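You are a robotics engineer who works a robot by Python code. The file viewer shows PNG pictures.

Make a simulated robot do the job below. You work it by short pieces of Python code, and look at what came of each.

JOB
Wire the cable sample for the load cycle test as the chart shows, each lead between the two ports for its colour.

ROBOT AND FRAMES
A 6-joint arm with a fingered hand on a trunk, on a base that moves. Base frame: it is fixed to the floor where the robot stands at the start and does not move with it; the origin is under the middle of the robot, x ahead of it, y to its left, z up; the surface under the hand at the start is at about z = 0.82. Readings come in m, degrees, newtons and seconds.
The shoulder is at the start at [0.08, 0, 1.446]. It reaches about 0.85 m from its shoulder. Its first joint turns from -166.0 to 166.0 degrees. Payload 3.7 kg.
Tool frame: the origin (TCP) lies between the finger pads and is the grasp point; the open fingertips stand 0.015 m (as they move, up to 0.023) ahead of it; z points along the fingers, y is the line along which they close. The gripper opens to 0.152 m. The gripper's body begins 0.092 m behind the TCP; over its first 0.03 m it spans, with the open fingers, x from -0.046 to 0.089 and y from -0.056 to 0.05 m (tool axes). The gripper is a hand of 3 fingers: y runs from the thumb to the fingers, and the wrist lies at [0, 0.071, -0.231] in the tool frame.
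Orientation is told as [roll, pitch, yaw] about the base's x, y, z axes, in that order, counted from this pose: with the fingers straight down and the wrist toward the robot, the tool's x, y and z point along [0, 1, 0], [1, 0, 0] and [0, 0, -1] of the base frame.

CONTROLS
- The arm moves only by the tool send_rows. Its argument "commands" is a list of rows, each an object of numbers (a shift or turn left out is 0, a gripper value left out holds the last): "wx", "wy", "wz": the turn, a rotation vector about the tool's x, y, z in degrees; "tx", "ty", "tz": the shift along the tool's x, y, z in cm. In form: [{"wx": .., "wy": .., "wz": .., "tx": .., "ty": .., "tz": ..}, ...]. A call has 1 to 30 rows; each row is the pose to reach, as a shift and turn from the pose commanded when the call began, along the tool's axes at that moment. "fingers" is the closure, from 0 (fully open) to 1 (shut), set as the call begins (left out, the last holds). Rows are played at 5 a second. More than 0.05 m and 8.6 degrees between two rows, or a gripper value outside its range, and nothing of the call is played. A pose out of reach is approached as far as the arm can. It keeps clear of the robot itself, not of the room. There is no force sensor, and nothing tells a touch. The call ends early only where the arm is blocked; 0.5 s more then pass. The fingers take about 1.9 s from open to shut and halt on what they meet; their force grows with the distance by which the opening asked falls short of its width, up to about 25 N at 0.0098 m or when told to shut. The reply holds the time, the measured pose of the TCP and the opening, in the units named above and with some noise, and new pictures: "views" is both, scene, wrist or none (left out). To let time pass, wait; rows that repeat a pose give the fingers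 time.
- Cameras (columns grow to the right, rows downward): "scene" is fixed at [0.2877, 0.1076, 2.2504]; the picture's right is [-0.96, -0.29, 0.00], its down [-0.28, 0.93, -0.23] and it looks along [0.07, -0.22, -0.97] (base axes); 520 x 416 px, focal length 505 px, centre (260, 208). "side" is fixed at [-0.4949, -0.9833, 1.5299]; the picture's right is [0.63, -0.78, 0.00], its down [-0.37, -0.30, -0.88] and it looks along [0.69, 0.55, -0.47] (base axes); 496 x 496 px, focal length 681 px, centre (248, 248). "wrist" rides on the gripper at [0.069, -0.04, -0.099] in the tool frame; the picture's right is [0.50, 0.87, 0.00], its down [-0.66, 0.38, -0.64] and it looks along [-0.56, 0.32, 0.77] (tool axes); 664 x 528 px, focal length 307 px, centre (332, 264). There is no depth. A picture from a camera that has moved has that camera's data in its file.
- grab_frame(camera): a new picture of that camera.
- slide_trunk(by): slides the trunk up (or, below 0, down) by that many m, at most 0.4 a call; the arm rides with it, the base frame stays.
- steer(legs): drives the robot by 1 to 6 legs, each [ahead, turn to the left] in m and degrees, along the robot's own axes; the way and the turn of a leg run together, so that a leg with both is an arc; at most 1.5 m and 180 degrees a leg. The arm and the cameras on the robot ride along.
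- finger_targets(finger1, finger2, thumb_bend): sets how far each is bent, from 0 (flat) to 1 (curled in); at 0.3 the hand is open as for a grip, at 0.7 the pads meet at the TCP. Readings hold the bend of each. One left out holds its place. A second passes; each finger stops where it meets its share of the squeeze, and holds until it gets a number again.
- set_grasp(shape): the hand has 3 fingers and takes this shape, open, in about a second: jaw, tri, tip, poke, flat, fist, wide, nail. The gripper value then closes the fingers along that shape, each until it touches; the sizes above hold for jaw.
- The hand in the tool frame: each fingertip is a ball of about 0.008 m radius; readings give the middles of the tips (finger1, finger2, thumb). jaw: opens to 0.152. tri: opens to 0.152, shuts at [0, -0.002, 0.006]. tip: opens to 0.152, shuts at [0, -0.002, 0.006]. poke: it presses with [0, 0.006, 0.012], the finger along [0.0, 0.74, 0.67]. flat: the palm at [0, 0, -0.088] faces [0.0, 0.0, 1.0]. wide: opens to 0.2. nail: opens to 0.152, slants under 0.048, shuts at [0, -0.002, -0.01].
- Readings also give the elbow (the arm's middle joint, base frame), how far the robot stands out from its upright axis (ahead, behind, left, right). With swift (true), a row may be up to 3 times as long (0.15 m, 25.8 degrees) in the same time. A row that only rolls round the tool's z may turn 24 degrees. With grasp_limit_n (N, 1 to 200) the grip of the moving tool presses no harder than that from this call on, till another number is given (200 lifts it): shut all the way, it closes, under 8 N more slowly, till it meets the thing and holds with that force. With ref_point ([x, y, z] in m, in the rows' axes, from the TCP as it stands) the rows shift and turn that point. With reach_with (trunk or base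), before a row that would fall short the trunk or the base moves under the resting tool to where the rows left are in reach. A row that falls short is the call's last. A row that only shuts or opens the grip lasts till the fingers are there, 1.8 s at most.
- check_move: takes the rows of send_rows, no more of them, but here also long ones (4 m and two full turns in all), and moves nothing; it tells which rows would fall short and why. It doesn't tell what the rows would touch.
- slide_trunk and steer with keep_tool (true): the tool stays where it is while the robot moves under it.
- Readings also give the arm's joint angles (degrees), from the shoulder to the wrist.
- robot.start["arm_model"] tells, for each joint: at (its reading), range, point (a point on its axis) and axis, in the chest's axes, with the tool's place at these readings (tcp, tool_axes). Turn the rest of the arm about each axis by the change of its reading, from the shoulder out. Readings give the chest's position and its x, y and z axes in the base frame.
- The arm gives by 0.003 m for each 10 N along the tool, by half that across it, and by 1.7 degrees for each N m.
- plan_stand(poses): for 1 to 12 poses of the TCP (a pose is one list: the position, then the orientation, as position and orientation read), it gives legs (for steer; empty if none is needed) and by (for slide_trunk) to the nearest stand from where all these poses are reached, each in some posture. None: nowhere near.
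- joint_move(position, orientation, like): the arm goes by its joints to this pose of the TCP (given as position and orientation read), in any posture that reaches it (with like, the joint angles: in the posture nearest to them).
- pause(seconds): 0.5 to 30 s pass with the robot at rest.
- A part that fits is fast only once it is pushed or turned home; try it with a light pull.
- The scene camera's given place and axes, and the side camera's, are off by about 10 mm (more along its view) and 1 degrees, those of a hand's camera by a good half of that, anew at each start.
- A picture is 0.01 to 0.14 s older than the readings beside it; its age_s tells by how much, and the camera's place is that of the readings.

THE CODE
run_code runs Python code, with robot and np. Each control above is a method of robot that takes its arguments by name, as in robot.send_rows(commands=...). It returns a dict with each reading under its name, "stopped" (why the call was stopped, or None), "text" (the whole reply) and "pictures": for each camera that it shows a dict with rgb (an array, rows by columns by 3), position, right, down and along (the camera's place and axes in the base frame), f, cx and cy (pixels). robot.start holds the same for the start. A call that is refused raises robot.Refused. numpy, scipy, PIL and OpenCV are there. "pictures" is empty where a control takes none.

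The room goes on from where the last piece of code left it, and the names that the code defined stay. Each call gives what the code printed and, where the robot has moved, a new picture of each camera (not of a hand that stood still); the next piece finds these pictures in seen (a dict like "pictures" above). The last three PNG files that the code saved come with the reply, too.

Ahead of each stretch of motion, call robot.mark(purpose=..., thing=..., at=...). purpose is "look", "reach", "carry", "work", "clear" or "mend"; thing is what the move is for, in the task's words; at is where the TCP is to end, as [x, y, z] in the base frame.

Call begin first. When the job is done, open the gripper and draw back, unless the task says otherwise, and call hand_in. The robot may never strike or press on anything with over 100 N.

Request:
begin()

```text
The code runs in /workdir/runs/start0.
time: 0.0
position: [0.5381, 0.003, 0.9235]
orientation: [0.0, 0.0, 0.0]
grip_width: 0.1519
shape: jaw
bend: [0.3, 0.3, 0.3]
fingertips: [[0.073, 0.0416, 0.0065], [-0.0734, 0.0425, 0.0062], [0.0004, -0.0839, 0.006]]
joint angles: [-0.4, 50.3, 0.0, 24.9, 0.3, -115.2, 0.5]
elbow: [0.3636, -0.0021, 1.2564]
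trunk travel left (down, up): [-0.806, 0.034]
robot x, y, heading: [0.0033, -0.0017, 0.0]
stands out: [0.66, 0.268, 0.304, 0.304]
chest position: [0.0004, 0.0006, 1.4454]
chest axes: [[1.0, 0.0, 0.0], [0.0, 1.0, 0.0], [0.0, 0.0, 1.0]]
at 0 s; pictures: scene, wrist, side
```

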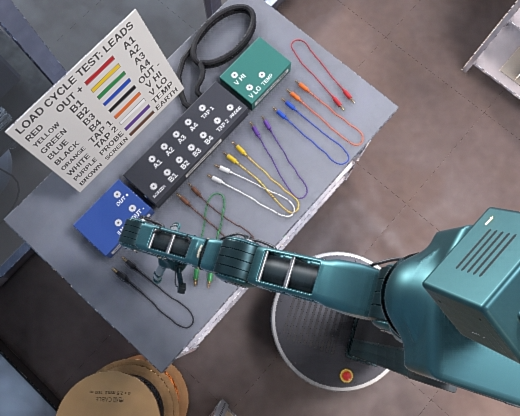

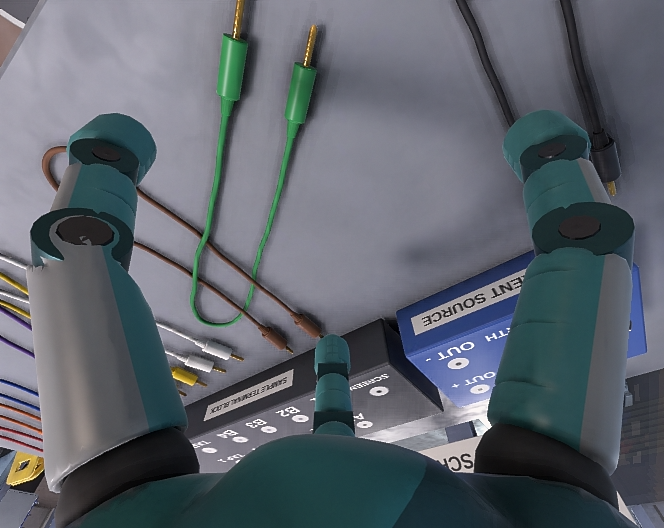

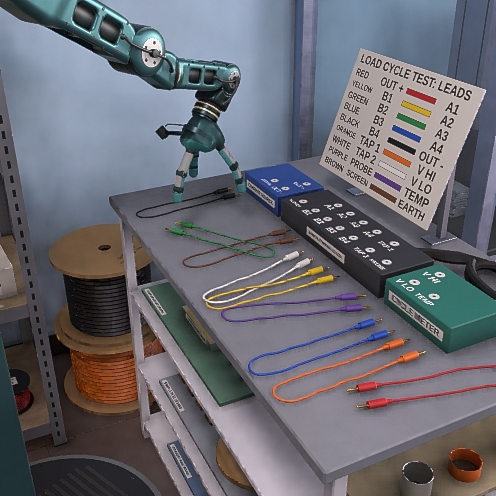

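```python
from PIL import Image
import json
S=robot.start
print(S.keys())
print(S['arm_model'])
for k,p in S['pictures'].items():
    print(k,{a:(b if a!='rgb' else b.shape) for a,b in p.items()})
def crop(p,box,name,s=4):
    im=Image.fromarray(np.asarray(p['rgb']).astype(np.uint8)).crop(box)
    im=im.resize((im.width*s,im.height*s),Image.BICUBIC); im.save(name)
P=S['pictures']
crop(P['side'],(310,40,496,240),'a.png',5)
crop(P['scene'],(0,0,310,270),'b.png',4)
crop(P['side'],(230,150,496,370),'c.png',5)
```

```text
dict_keys(['stopped', 'text', 'time', 'position', 'orientation', 'grip_width', 'shape', 'bend', 'fingertips', 'joint angles', 'elbow', 'trunk travel left (down, up)', 'robot x, y, heading', 'stands out', 'chest position', 'chest axes', 'pictures', 'arm_model'])
{'at': [-0.44, 50.25, 0.0, 24.91, 0.31, -115.17, 0.47], 'range': [[-164.0, 164.0], [-66.0, 124.0], [0.0, 0.0], [2.0, 147.0], [-164.0, 164.0], [-115.0, 55.0], [-172.0, 172.0]], 'point': [[0.0799, 0.0, 0.0983], [0.0799, 0.0, 0.0001], [0.1587, 0.0006, -0.0654], [0.3648, 0.0022, -0.1912], [0.4367, 0.0027, -0.2465], [0.6088, 0.004, -0.2921], [0.5638, 0.004, -0.3457]], 'axis': [[0.0, 0.0, -1.0], [0.0077, -1.0, 0.0], [0.0, 0.0, 0.0], [0.0077, -1.0, 0.0], [0.9667, 0.0074, -0.2559], [0.0063, -1.0, -0.0052], [-0.6427, -0.0001, -0.7661]], 'slides': [False, False, False, False, False, False, False], 'tcp': [0.5381, 0.004, -0.5226], 'tool_axes': [[0.0, 1.0, -0.0001], [1.0, 0.0, 0.0001], [0.0001, -0.0001, -1.0]]}
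scene {'position': array([0.2877, 0.1076, 2.2504]), 'right': array([-0.9568, -0.2908,  0.    ]), 'down': array([-0.2833,  0.9323, -0.225 ]), 'along': array([ 0.0654, -0.2153, -0.9744]), 'f': 505.1, 'cx': 260.0, 'cy': 208.0, 'age_s': 0.114, 'rgb': (416, 520, 3)}
wrist {'position': array([0.498 , 0.073 , 1.0231]), 'right': array([ 0.8652,  0.5014, -0.0012]), 'down': array([ 0.3842, -0.6615,  0.6441]), 'along': array([ 0.3222, -0.5577, -0.765 ]), 'f': 307.0, 'cx': 332.0, 'cy': 264.0, 'age_s': 0.104, 'rgb': (528, 664, 3)}
side {'position': array([-0.4949, -0.9833,  1.5299]), 'right': array([ 0.629 , -0.7774,  0.    ]), 'down': array([-0.3664, -0.2964, -0.882 ]), 'along': array([ 0.6857,  0.5548, -0.4713]), 'f': 681.4, 'cx': 248.0, 'cy': 248.0, 'age_s': 0.108, 'rgb': (496, 496, 3)}
at 0 s; pictures: a.png, b.png, c.png
```

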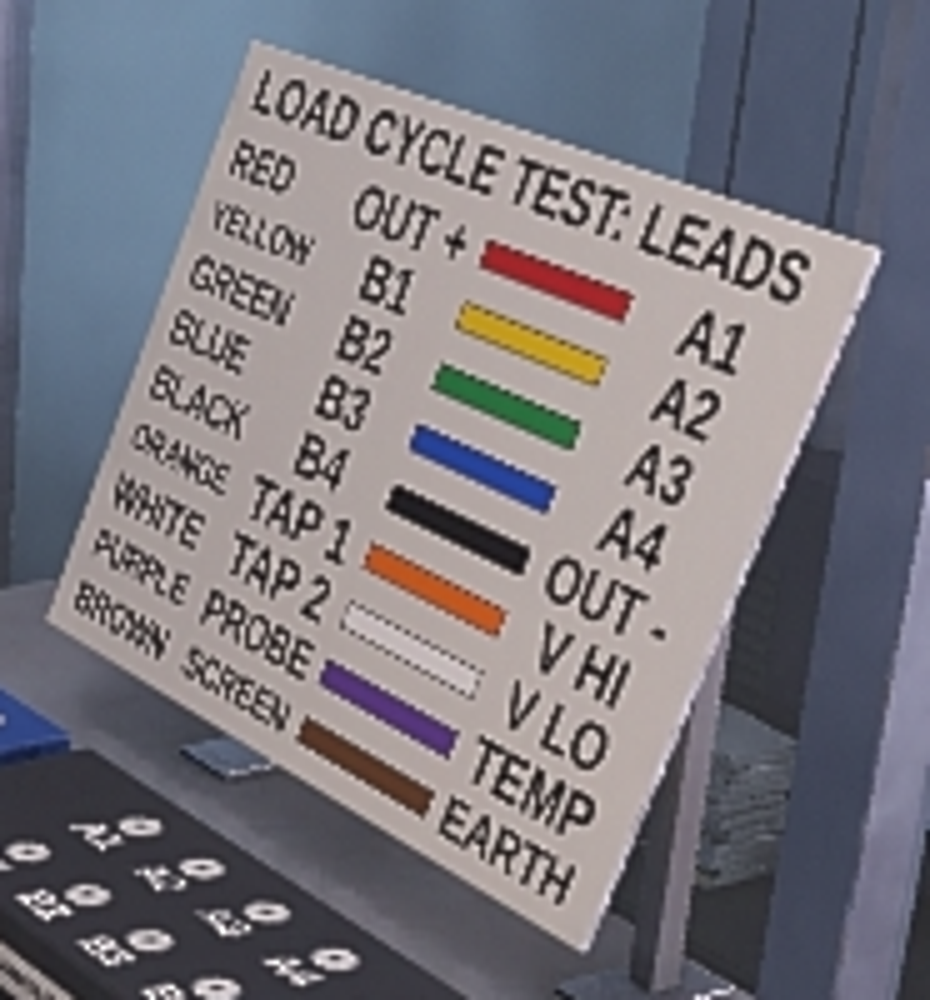

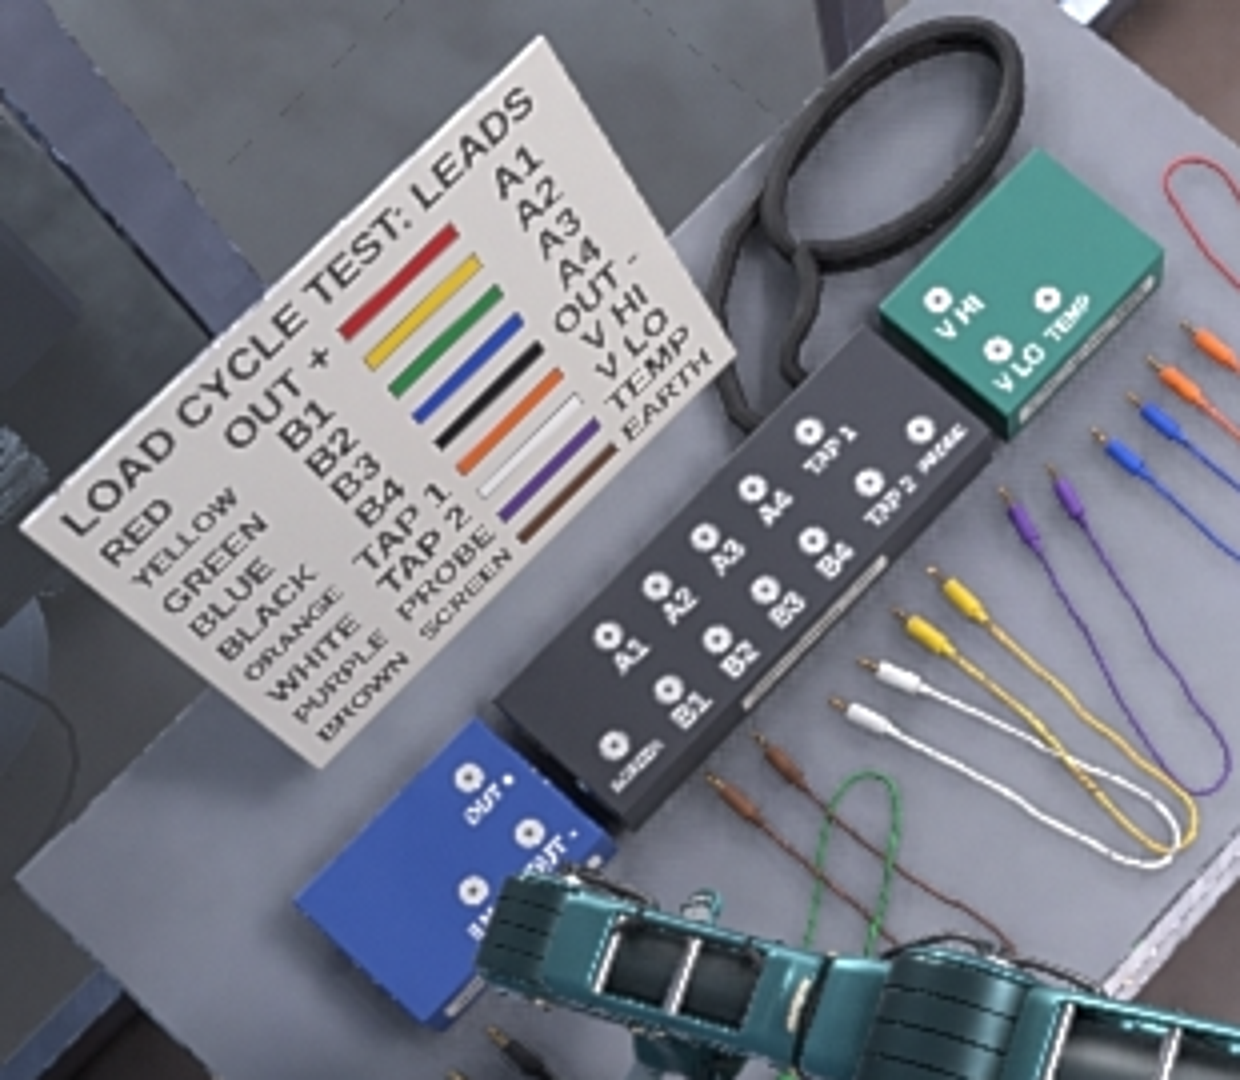

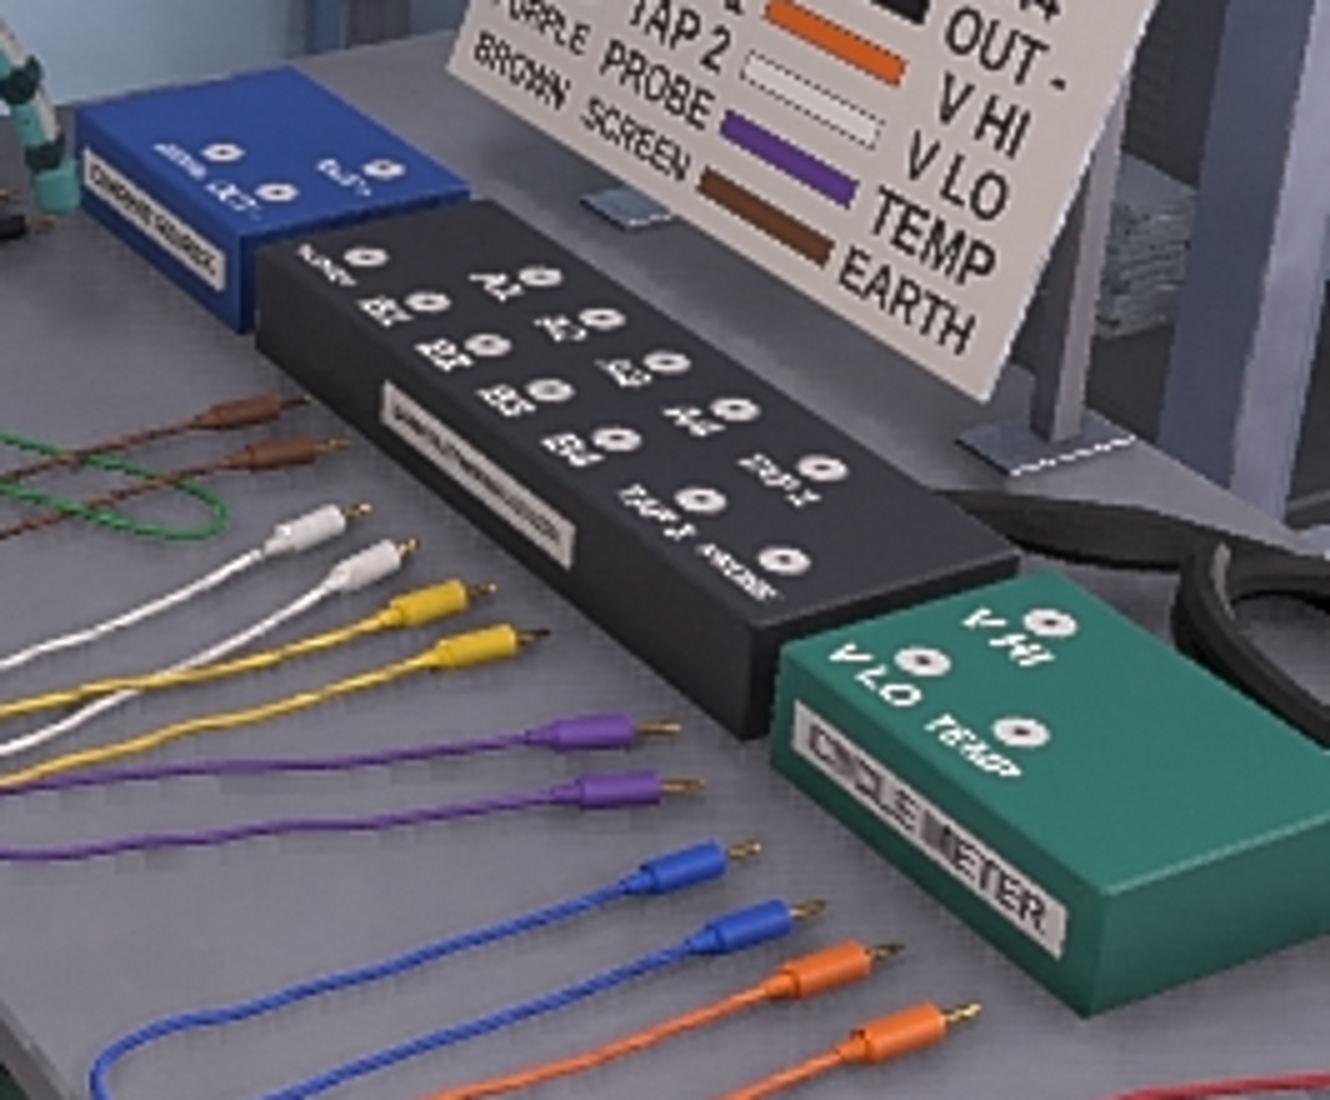

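```python
import cv2,time
def grab(cam,n=1):
    ims=[];
    for i in range(n):
        r=robot.grab_frame(camera=cam); p=r['pictures'][cam]; ims.append(np.asarray(p['rgb']).astype(np.float32))
    p=dict(p); p['rgb']=np.mean(ims,0); p['r']={k:v for k,v in r.items() if k!='pictures'}
    return p
t0=time.time()
sc0=grab('scene',8); sd0=grab('side',8); wr0=grab('wrist',8)
print(time.time()-t0, wr0['r'])
def crop(p,box,name,s=4,grid=0,pts=None):
    a=np.clip(np.asarray(p['rgb']),0,255).astype(np.uint8)
    x0,y0,x1,y1=[int(round(b)) for b in box]
    im=Image.fromarray(a).crop((x0,y0,x1,y1))
    im=np.array(im.resize((im.width*s,im.height*s),Image.BICUBIC))
    if grid:
        for x in range((x0//grid+1)*grid,x1,grid):
            X=int((x-x0+0.5)*s); cv2.line(im,(X,0),(X,8),(255,255,0),1); cv2.putText(im,str(x),(X-12,20),0,0.4,(255,255,0),1)
        for y in range((y0//grid+1)*grid,y1,grid):
            Y=int((y-y0+0.5)*s); cv2.line(im,(0,Y),(8,Y),(255,255,0),1); cv2.putText(im,str(y),(10,Y+4),0,0.4,(255,255,0),1)
    if pts is not None:
        for q in pts:
            cv2.drawMarker(im,(int((q[0]-x0+0.5)*s),int((q[1]-y0+0.5)*s)),(255,0,255),cv2.MARKER_CROSS,8,1)
    if name: Image.fromarray(im).save(name)
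    return im
crop(wr0,(0,0,664,528),'a.png',2,50)
crop(sc0,(60,0,410,380),'b.png',4,20)
crop(sd0,(100,150,496,496),'c.png',4,20)
```

```text
6.246794700622559 {'stopped': None, 'text': 'taken', 'taken': ''}
at 0 s; pictures: a.png, b.png, c.png
```

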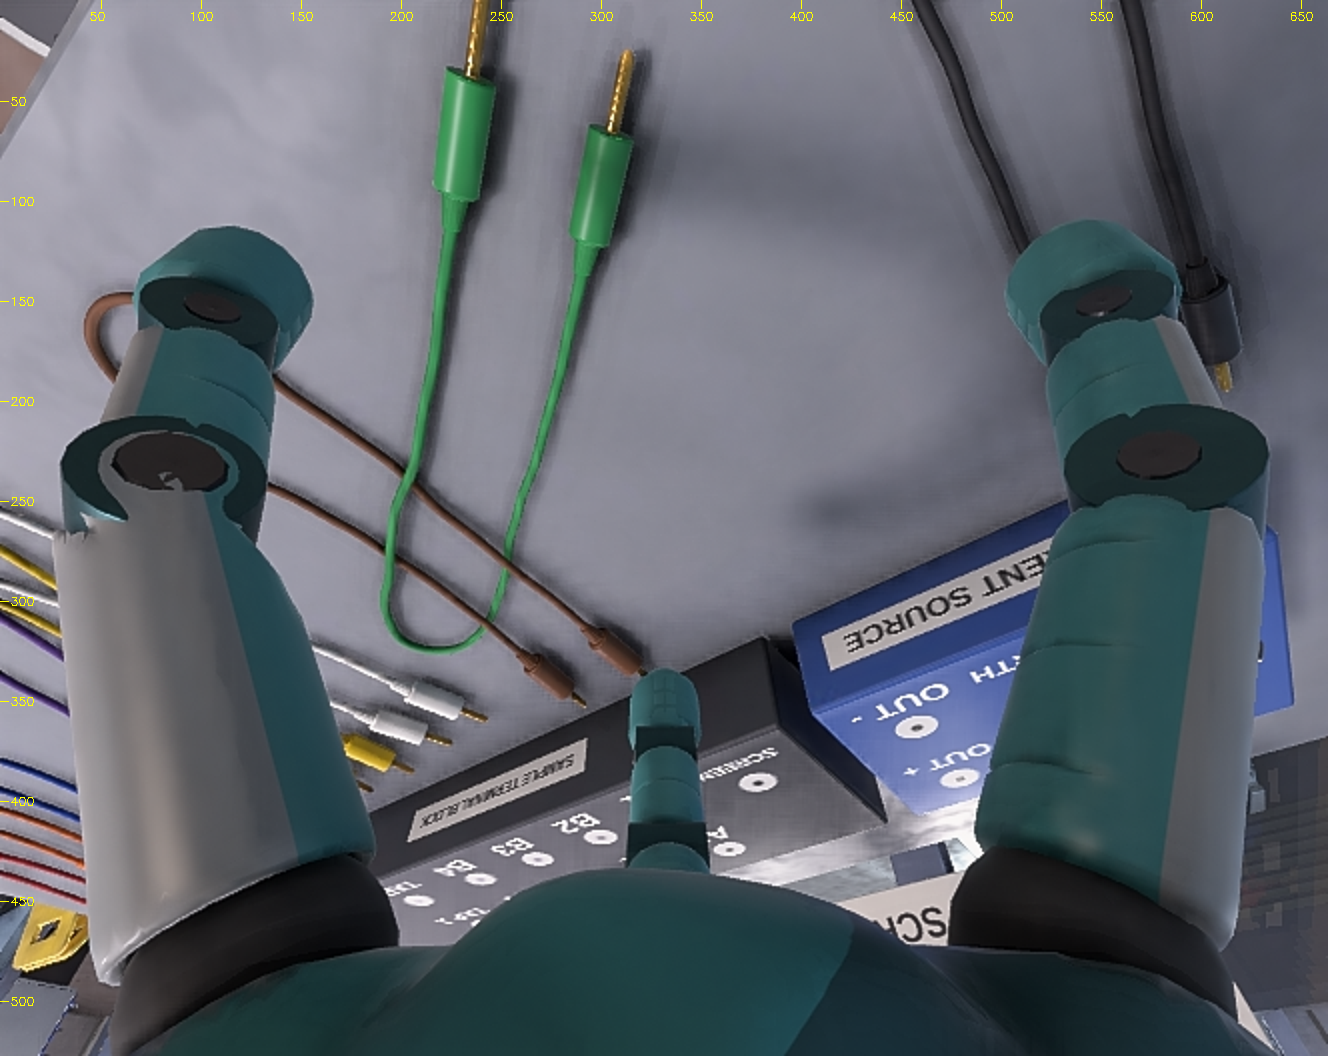

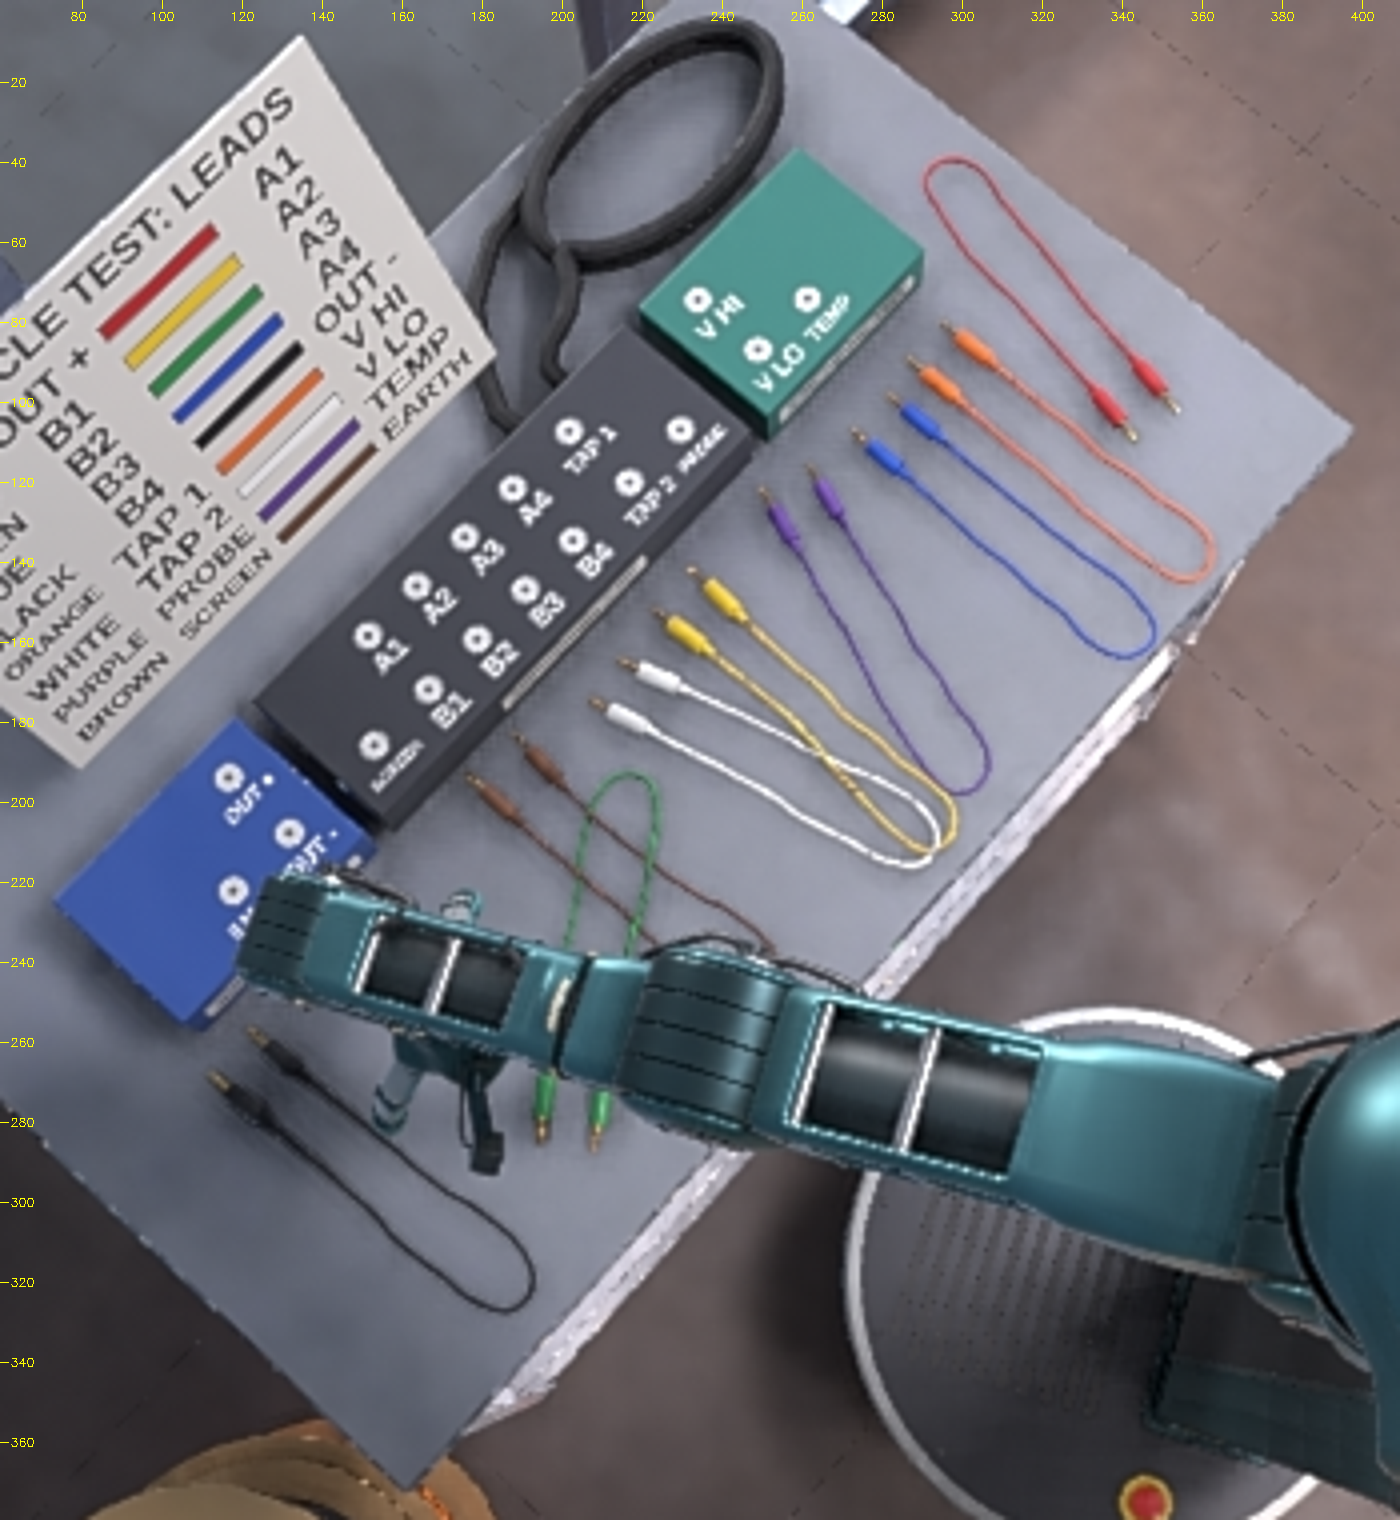

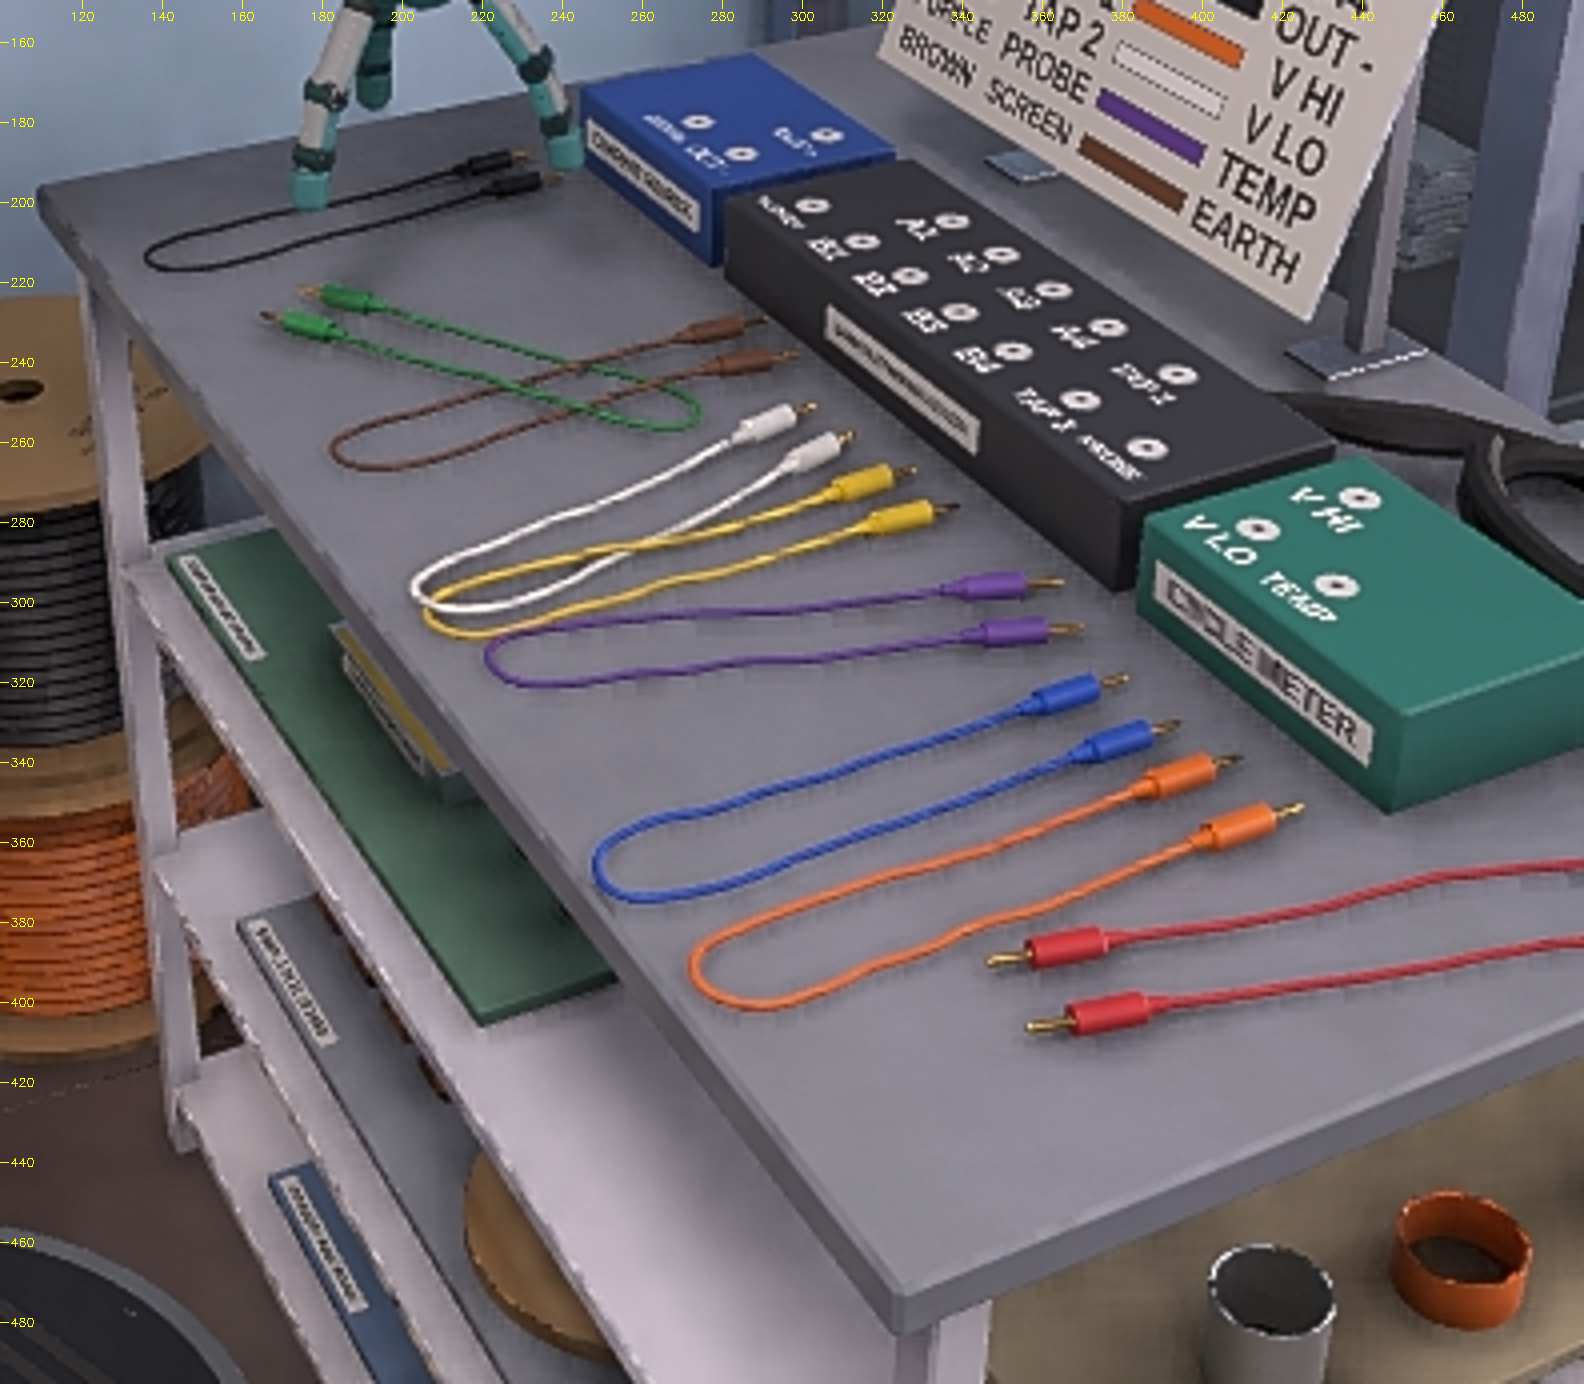

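```python
from scipy.spatial.transform import Rotation as Rot
from scipy.optimize import least_squares
np.set_printoptions(precision=4,suppress=True,linewidth=160)
names='OUT+ OUT- EARTH SCREEN B1 B2 B3 B4 TAP2 PROBE A1 A2 A3 A4 TAP1 VHI VLO TEMP'.split()
scp=np.array([(229,777),(289,832),(233,890),(374,745),(428,689),(477,639),(525,589),(572,540),(629,482),(680,429),(367,635),(416,586),(464,537),(512,488),(569,431),(697,300),(758,349),(807,298)])/4+[60,0]
sdp=np.array([(826,135),(741,153),(697,122),(812,205),(862,241),(910,275),(960,312),(1013,351),(1080,399),(1147,448),(952,221),(1001,255),(1053,290),(1107,327),(1177,374),(1359,497),(1257,528),(1336,585)])/4+[100,150]
def camR(p): return np.array([p['right'],p['down'],p['along']]).T
def proj(p,X):
    X=np.atleast_2d(X); c=(X-p['position'])@camR(p)
    return np.c_[p['cx']+p['f']*c[:,0]/c[:,2],p['cy']+p['f']*c[:,1]/c[:,2]]
def ray(p,uv):
    d=camR(p)@np.array([(uv[0]-p['cx'])/p['f'],(uv[1]-p['cy'])/p['f'],1]); return d/np.linalg.norm(d)
def onz(p,uv,z):
    d=ray(p,uv); return p['position']+d*(z-p['position'][2])/d[2]
def tri(obs):
    A=np.zeros((3,3));b=np.zeros(3)
    for p,uv in obs:
        d=ray(p,uv);M=np.eye(3)-np.outer(d,d);A+=M;b+=M@p['position']
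    return np.linalg.solve(A,b)
for n,a,b in zip(names,scp,sdp):
    X=tri([(sc0,a),(sd0,b)]); print(n,X,proj(sc0,X)-a,proj(sd0,X)-b)
crop(wr0,(180,300,520,480),'a.png',5,20)
crop(wr0,(190,0,340,150),'b.png',8,10)
```

```text
OUT+ [ 0.7795 -0.1232  0.8847] [[-1.5032 -3.1311]] [[-3.7702  1.3358]]
OUT- [ 0.726  -0.0983  0.8841] [[-1.5621 -3.1434]] [[-3.8695  1.277 ]]
EARTH [ 0.7489 -0.0483  0.8839] [[-1.5763 -3.0961]] [[-3.7152  1.1983]]
SCREEN [ 0.6906 -0.1748  0.8839] [[-1.5024 -3.1522]] [[-4.0401  1.3777]]
B1 [ 0.6678 -0.2247  0.8839] [[-1.4577 -3.1554]] [[-4.1535  1.4451]]
B2 [ 0.6467 -0.27    0.8843] [[-1.446  -3.2304]] [[-4.3588  1.5412]]
B3 [ 0.6258 -0.3154  0.8842] [[-1.3594 -3.1413]] [[-4.3481  1.5627]]
B4 [ 0.6053 -0.3605  0.8838] [[-1.2905 -3.0945]] [[-4.3964  1.6027]]
TAP2 [ 0.5795 -0.4147  0.8847] [[-1.2339 -3.1079]] [[-4.5604  1.6864]]
PROBE [ 0.5566 -0.4649  0.8845] [[-1.1623 -3.0786]] [[-4.6602  1.7423]]
A1 [ 0.7222 -0.2497  0.884 ] [[-1.3542 -3.0598]] [[-3.9332  1.4611]]
A2 [ 0.7011 -0.2949  0.8837] [[-1.321  -3.0883]] [[-4.0688  1.5318]]
A3 [ 0.6802 -0.3401  0.8839] [[-1.275  -3.0943]] [[-4.1797  1.594 ]]
A4 [ 0.6589 -0.3854  0.8845] [[-1.1847 -2.9941]] [[-4.1504  1.6022]]
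TAP1 [ 0.6333 -0.4397  0.8849] [[-1.1572 -3.0862]] [[-4.4182  1.7233]]
VHI [ 0.5749 -0.5658  0.8858] [[-0.9728 -3.0107]] [[-4.672   1.8506]]
VLO [ 0.5204 -0.5414  0.8854] [[-1.0389 -3.0025]] [[-4.7794  1.808 ]]
TEMP [ 0.4976 -0.5911  0.8855] [[-0.9705 -2.9924]] [[-4.9307  1.8715]]
at 0 s; pictures: a.png, b.png
```

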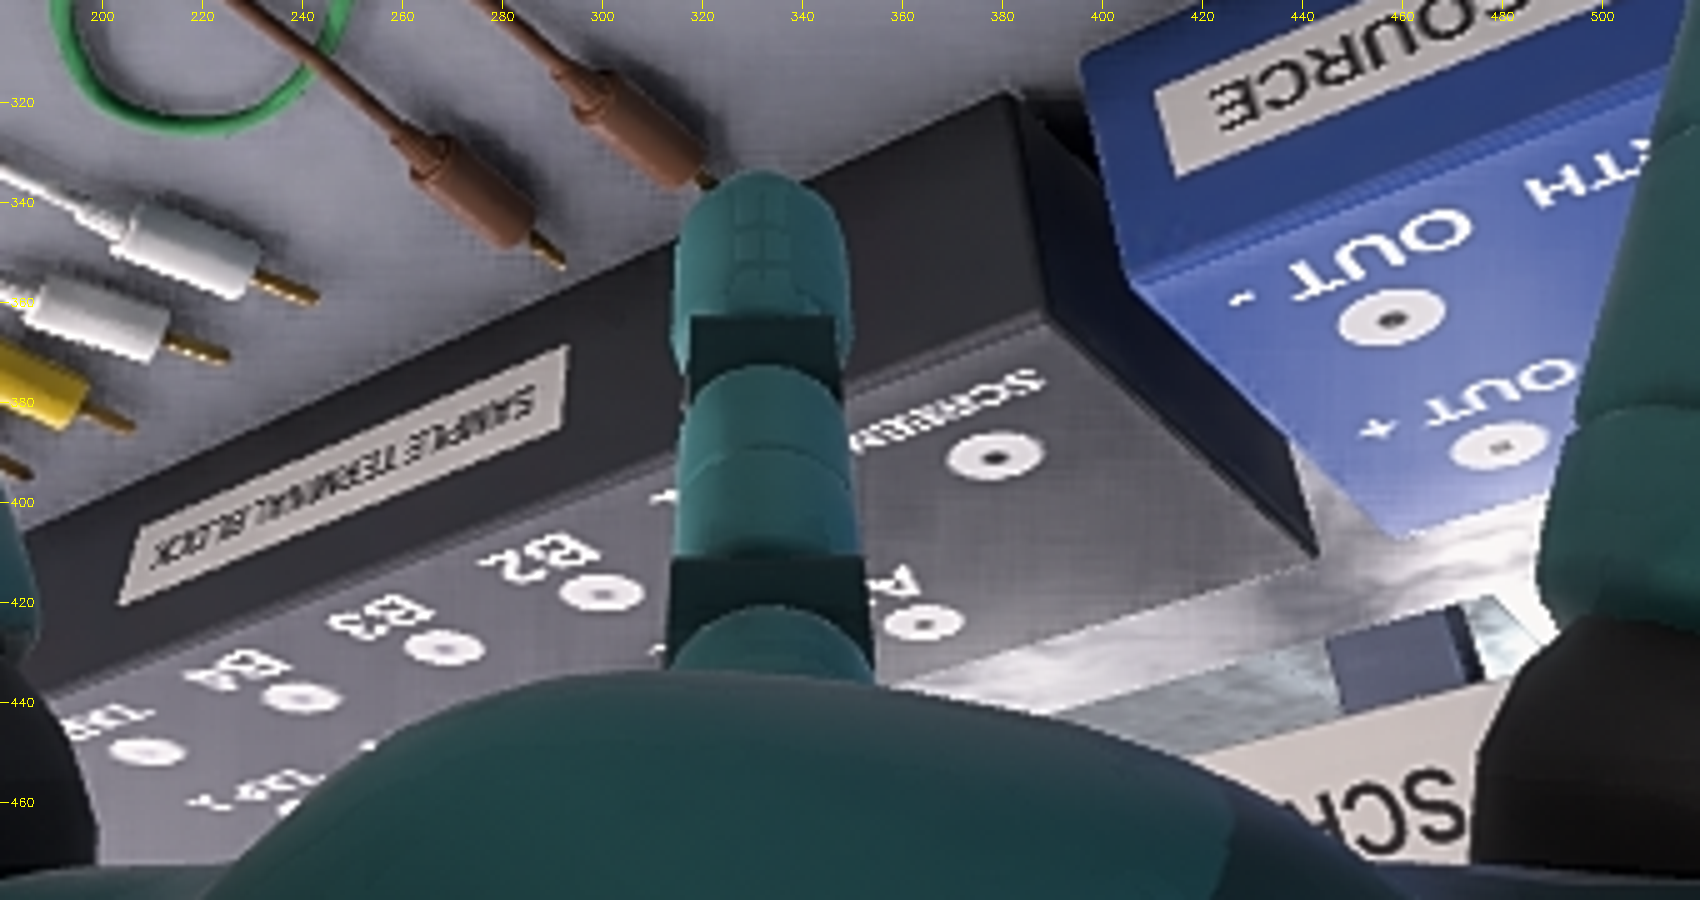

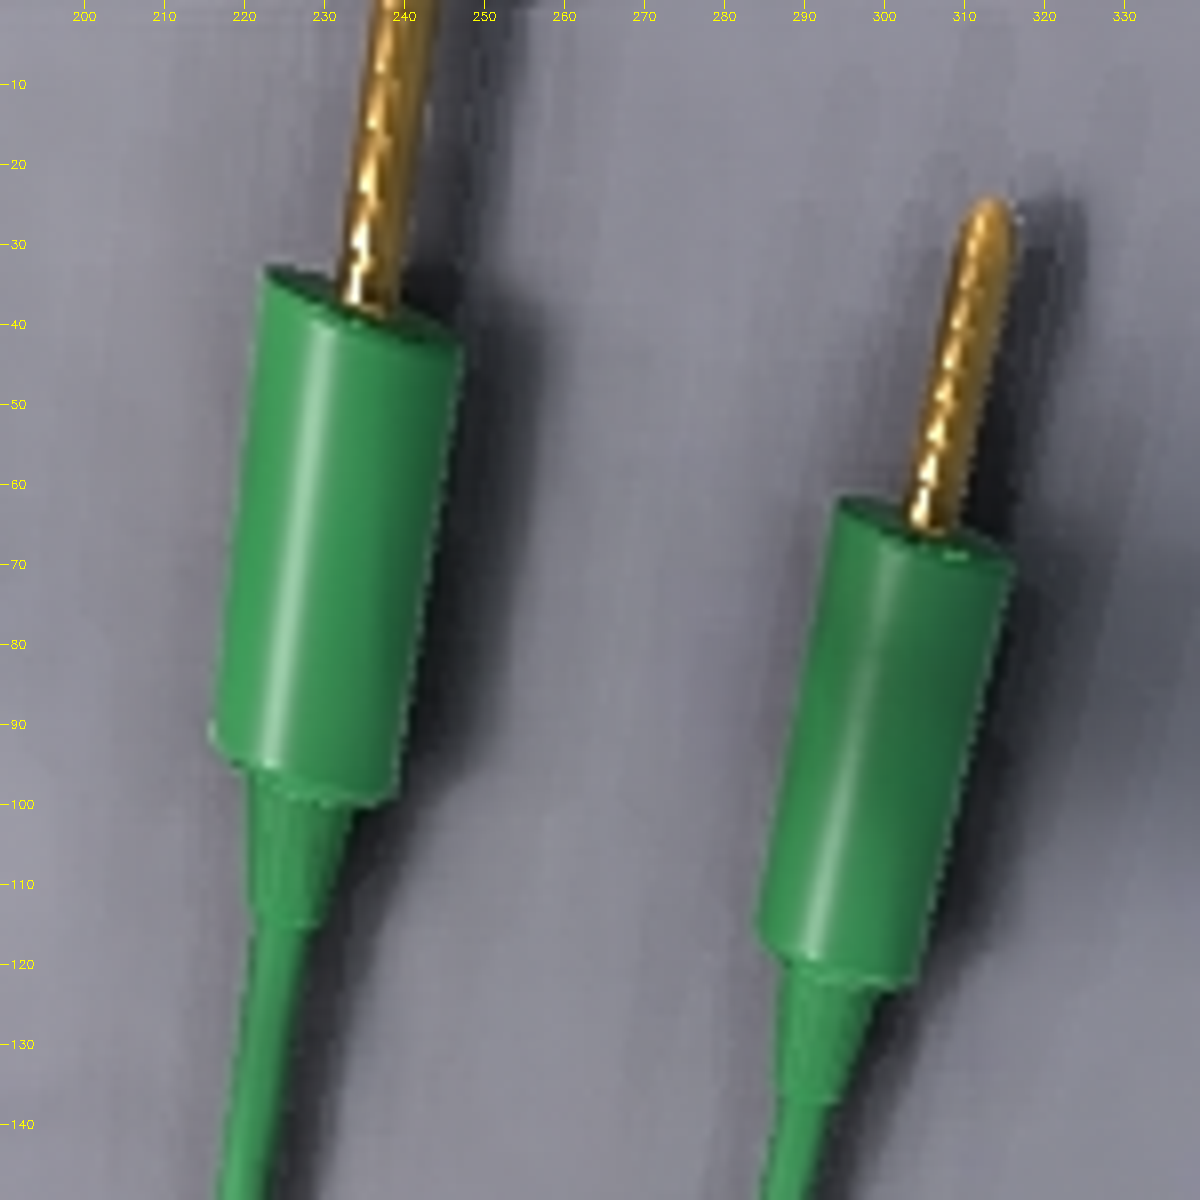

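```python
pl={ # scene body, tip ; side body, tip
'red1':((1108,405),(1136,441),(1066,945),(987,962)),'red2':((1150,377),(1178,413),(1108,1011),(1026,1028)),
'orange1':((938,382),(908,358),(1181,774),(1240,757)),'orange2':((971,345),(941,321),(1240,826),(1303,806)),
'blue1':((882,453),(853,429),(1068,693),(1127,678)),'blue2':((918,418),(889,393),(1121,739),(1180,722)),
'purple1':((781,522),(762,486),(996,585),(1063,582)),'purple2':((828,497),(810,464),(1016,631),(1084,628)),
'yellow1':((686,633),(656,608),(864,481),(915,470)),'yellow2':((720,594),(690,567),(904,517),(958,507)),
'white1':((625,718),(590,702),(768,422),(815,406)),'white2':((656,675),(620,660),(815,451),(853,435)),
'brown1':((496,799),(468,772),(720,328),(768,320)),'brown2':((543,761),(515,733),(745,361),(797,355)),
'green1':(None,(542,1142),(343,297),(300,291)),'green2':(None,(594,1150),(305,324),(262,317)),
'black1':((243,1097),(210,1072),(490,162),(527,156)),'black2':((280,1055),(250,1028),(520,184),(557,179))}
OBS=[] # cam,name,uv,sigma
for n,a,b in zip(names,scp,sdp): OBS+= [('scene',n,a,.25),('side',n,b,.25)]
for n,v in pl.items():
    for k,(c,suf) in enumerate([('scene','_b'),('scene','_t'),('side','_b'),('side','_t')]):
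        if v[k] is None: continue
        OBS.append((c,n+suf,np.array(v[k])/4+([60,0] if c=='scene' else [100,150]),.6))
for n,q in {'OUT-':(1392,318),'OUT+':(1499,446),'SCREEN':(995,456),'A1':(924,623),'B2':(602,593),'B3':(444,648),'B4':(302,698),'TAP2':(147,751)}.items():
    OBS.append(('wrist',n,np.array(q)/5+[180,300],.3))
for n,q in {'brown1_b':(640,130),'brown2_b':(473,190),'brown2_t':(563,267),'white1_b':(187,250),'white1_t':(318,298),'white2_b':(98,320),'white2_t':(230,357)}.items():
    OBS.append(('wrist',n,np.array(q)/5+[180,300],.8))
for n,q in {'green1_b':(885,755),'green1_t':(990,200),'green2_b':(335,540)}.items(): OBS.append(('wrist',n,np.array(q)/8+[190,0],1.))
pn=sorted({o[1] for o in OBS}); C0={'scene':sc0,'side':sd0,'wrist':wr0}
def adj(p,d):
    q=dict(p); R=Rot.from_rotvec(d[3:6]).as_matrix()@camR(p)
    q['position']=p['position']+d[:3]; q['right'],q['down'],q['along']=R.T; return q
X0=np.array([tri([(C0[o[0]],o[2]) for o in OBS if o[1]==n]) for n in pn])
def unpack(x):
    C={c:adj(C0[c],x[6*i:6*i+6]) for i,c in enumerate(C0)}
    zt,zp=x[18:20]; XY=x[20:].reshape(-1,2)
    return C,{n:np.r_[xy,zp if n in names else zt] for n,xy in zip(pn,XY)}
def res(x):
    C,X=unpack(x); r=[]
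    for c,n,uv,s in OBS: r+=list((proj(C[c],X[n])[0]-uv)/s)
    for i,k in enumerate([1,1,.55]): r+=list(x[6*i:6*i+3]/(.008*k))+list(x[6*i+3:6*i+6]/(.012*k))
    r.append((x[18]-.827)/.004)
    return np.array(r)
sol=least_squares(res,np.r_[np.zeros(18),.827,.88,X0[:,:2].ravel()],loss='soft_l1',x_scale=0.01)
CAM,PT=unpack(sol.x); print(sol.x[:18].reshape(3,6),sol.x[18:20],np.sqrt(np.mean(sol.fun**2)))
U=PT['PROBE']-PT['SCREEN']; U/=np.linalg.norm(U); V=np.cross([0,0,1],U); print(U,V)
def uv_(X): d=np.array(X)-PT['B1']; return np.array([d@U,d@V])
for n in names: print(n,PT[n],uv_(PT[n]))
for n in pl:
    d=PT[n+'_t']-PT[n+'_b']; print(n,PT[n+'_b'],uv_(PT[n+'_b']),round(np.degrees(np.arctan2(d[1],d[0])),1),round(np.linalg.norm(d),4))
# chart corners
for a,b in [((134.7,8.5),(485.8,89.6)),((183.8,88.8),(427.2,229.6)),((79.5,192),(319.4,163.6)),((5,131),(360.4,48))]:
    X=tri([(CAM['scene'],a),(CAM['side'],b)]); print('chart',X,uv_(X))
for a in [(397.5,107),(160.5,371.5),(4.5,219)]:
    X=onz(CAM['scene'],a,.82); print('table',X,uv_(X))
w=CAM['wrist']
g=lambda q:onz(w,np.array(q)/8+[190,0],sol.x[18])
print('tip',g((990,200)),'front',g((927,527)),'rear',g((840,960)),'relief',g((808,1100)),'w',np.linalg.norm(g((797,710))-g((975,760))))
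```

```text
[[ 0.0004 -0.0053 -0.0026  0.004  -0.0033  0.0125]
 [-0.0035  0.     -0.0027  0.001   0.0048  0.0082]
 [ 0.0009  0.0014  0.0058  0.0037 -0.0148 -0.0033]] [0.8252 0.8736] 0.4859442384514058
[-0.4079 -0.913   0.    ] [ 0.913  -0.4079  0.    ]
OUT+ [ 0.7833 -0.111   0.8736] [-0.1395  0.0597]
OUT- [ 0.7288 -0.0866  0.8736] [-0.1396  0.0001]
EARTH [ 0.7511 -0.0362  0.8736] [-0.1947 -0.0001]
SCREEN [ 0.6941 -0.1639  0.8736] [-0.0548 -0.0002]
B1 [ 0.6718 -0.214   0.8736] [0. 0.]
B2 [ 0.6514 -0.2598  0.8736] [ 0.0501 -0.    ]
B3 [ 0.631  -0.3054  0.8736] [ 0.1001 -0.    ]
B4 [ 0.6109 -0.3509  0.8736] [0.1498 0.0002]
TAP2 [ 0.5863 -0.4053  0.8736] [ 0.2095 -0.0001]
PROBE [ 0.5635 -0.456   0.8736] [ 0.2651 -0.0002]
A1 [ 0.7267 -0.2386  0.8736] [0.0001 0.0601]
A2 [ 0.7062 -0.2841  0.8736] [0.05 0.06]
A3 [ 0.686  -0.3297  0.8736] [0.0998 0.0601]
A4 [ 0.6653 -0.3753  0.8736] [0.1499 0.0598]
TAP1 [ 0.6407 -0.43    0.8736] [0.2099 0.0597]
VHI [ 0.5842 -0.5571  0.8736] [0.349  0.0599]
VLO [ 0.5287 -0.5331  0.8736] [ 0.3497 -0.0006]
TEMP [ 0.5065 -0.5833  0.8736] [ 0.4046 -0.0003]
red1 [ 0.2695 -0.5903  0.8252] [ 0.5077 -0.2139] 145.4 0.034
red2 [ 0.2458 -0.6226  0.8252] [ 0.5468 -0.2223] 144.7 0.0341
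orange1 [ 0.3984 -0.5704  0.8252] [ 0.4369 -0.1043] -25.9 0.0306
orange2 [ 0.3822 -0.6071  0.8252] [ 0.477  -0.1041] -25.8 0.0319
blue1 [ 0.4212 -0.5013  0.8252] [ 0.3645 -0.1117] -27.2 0.0307
blue2 [ 0.4045 -0.5375  0.8252] [ 0.4044 -0.1121] -26.4 0.0307
purple1 [ 0.4779 -0.4274  0.8252] [ 0.2739 -0.0901] -46.1 0.0325
purple2 [ 0.4498 -0.4562  0.8252] [ 0.3117 -0.1039] -46.3 0.0316
yellow1 [ 0.5188 -0.3228  0.8252] [ 0.1617 -0.0953] -25.4 0.03
yellow2 [ 0.5031 -0.3584  0.8252] [ 0.2006 -0.0951] -28.0 0.0307
white1 [ 0.5384 -0.248   0.8252] [ 0.0854 -0.108 ] -9.9 0.0324
white2 [ 0.5281 -0.2859  0.8252] [ 0.1242 -0.102 ] -4.3 0.0314
brown1 [ 0.6089 -0.1614  0.8252] [-0.0224 -0.0789] -26.7 0.031
brown2 [ 0.5861 -0.1972  0.8252] [ 0.0196 -0.0852] -28.9 0.0323
green1 [0.5055 0.031  0.8252] [-0.1559 -0.2518] 104.5 0.0333
green2 [0.4662 0.024  0.8252] [-0.1334 -0.2849] 101.4 0.0312
black1 [0.7067 0.0959 0.8252] [-0.2971 -0.0946] -18.7 0.0287
black2 [0.6929 0.0595 0.8252] [-0.2583 -0.0924] -22.9 0.0277
chart [ 0.8028 -0.5078  1.1706] [0.2148 0.2394]
chart [ 0.7085 -0.4655  0.8894] [0.2147 0.1361]
chart [ 0.8795 -0.0828  0.8907] [-0.2046  0.136 ]
chart [ 0.9717 -0.1253  1.1714] [-0.2034  0.2376]
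table [ 0.0898 -0.6314  0.82  ] [ 0.6185 -0.3611]
table [0.5116 0.3071 0.82  ] [-0.4104 -0.3589]
table [1.0868 0.0481 0.82  ] [-0.4086  0.272 ]
tip [0.4973 0.0635 0.8252] front [0.5019 0.0452 0.8252] rear [0.5089 0.0164 0.8252] relief [0.5112 0.0055 0.8252] w 0.013291270337835876
at 0 s; pictures: none, as the robot has not moved
```

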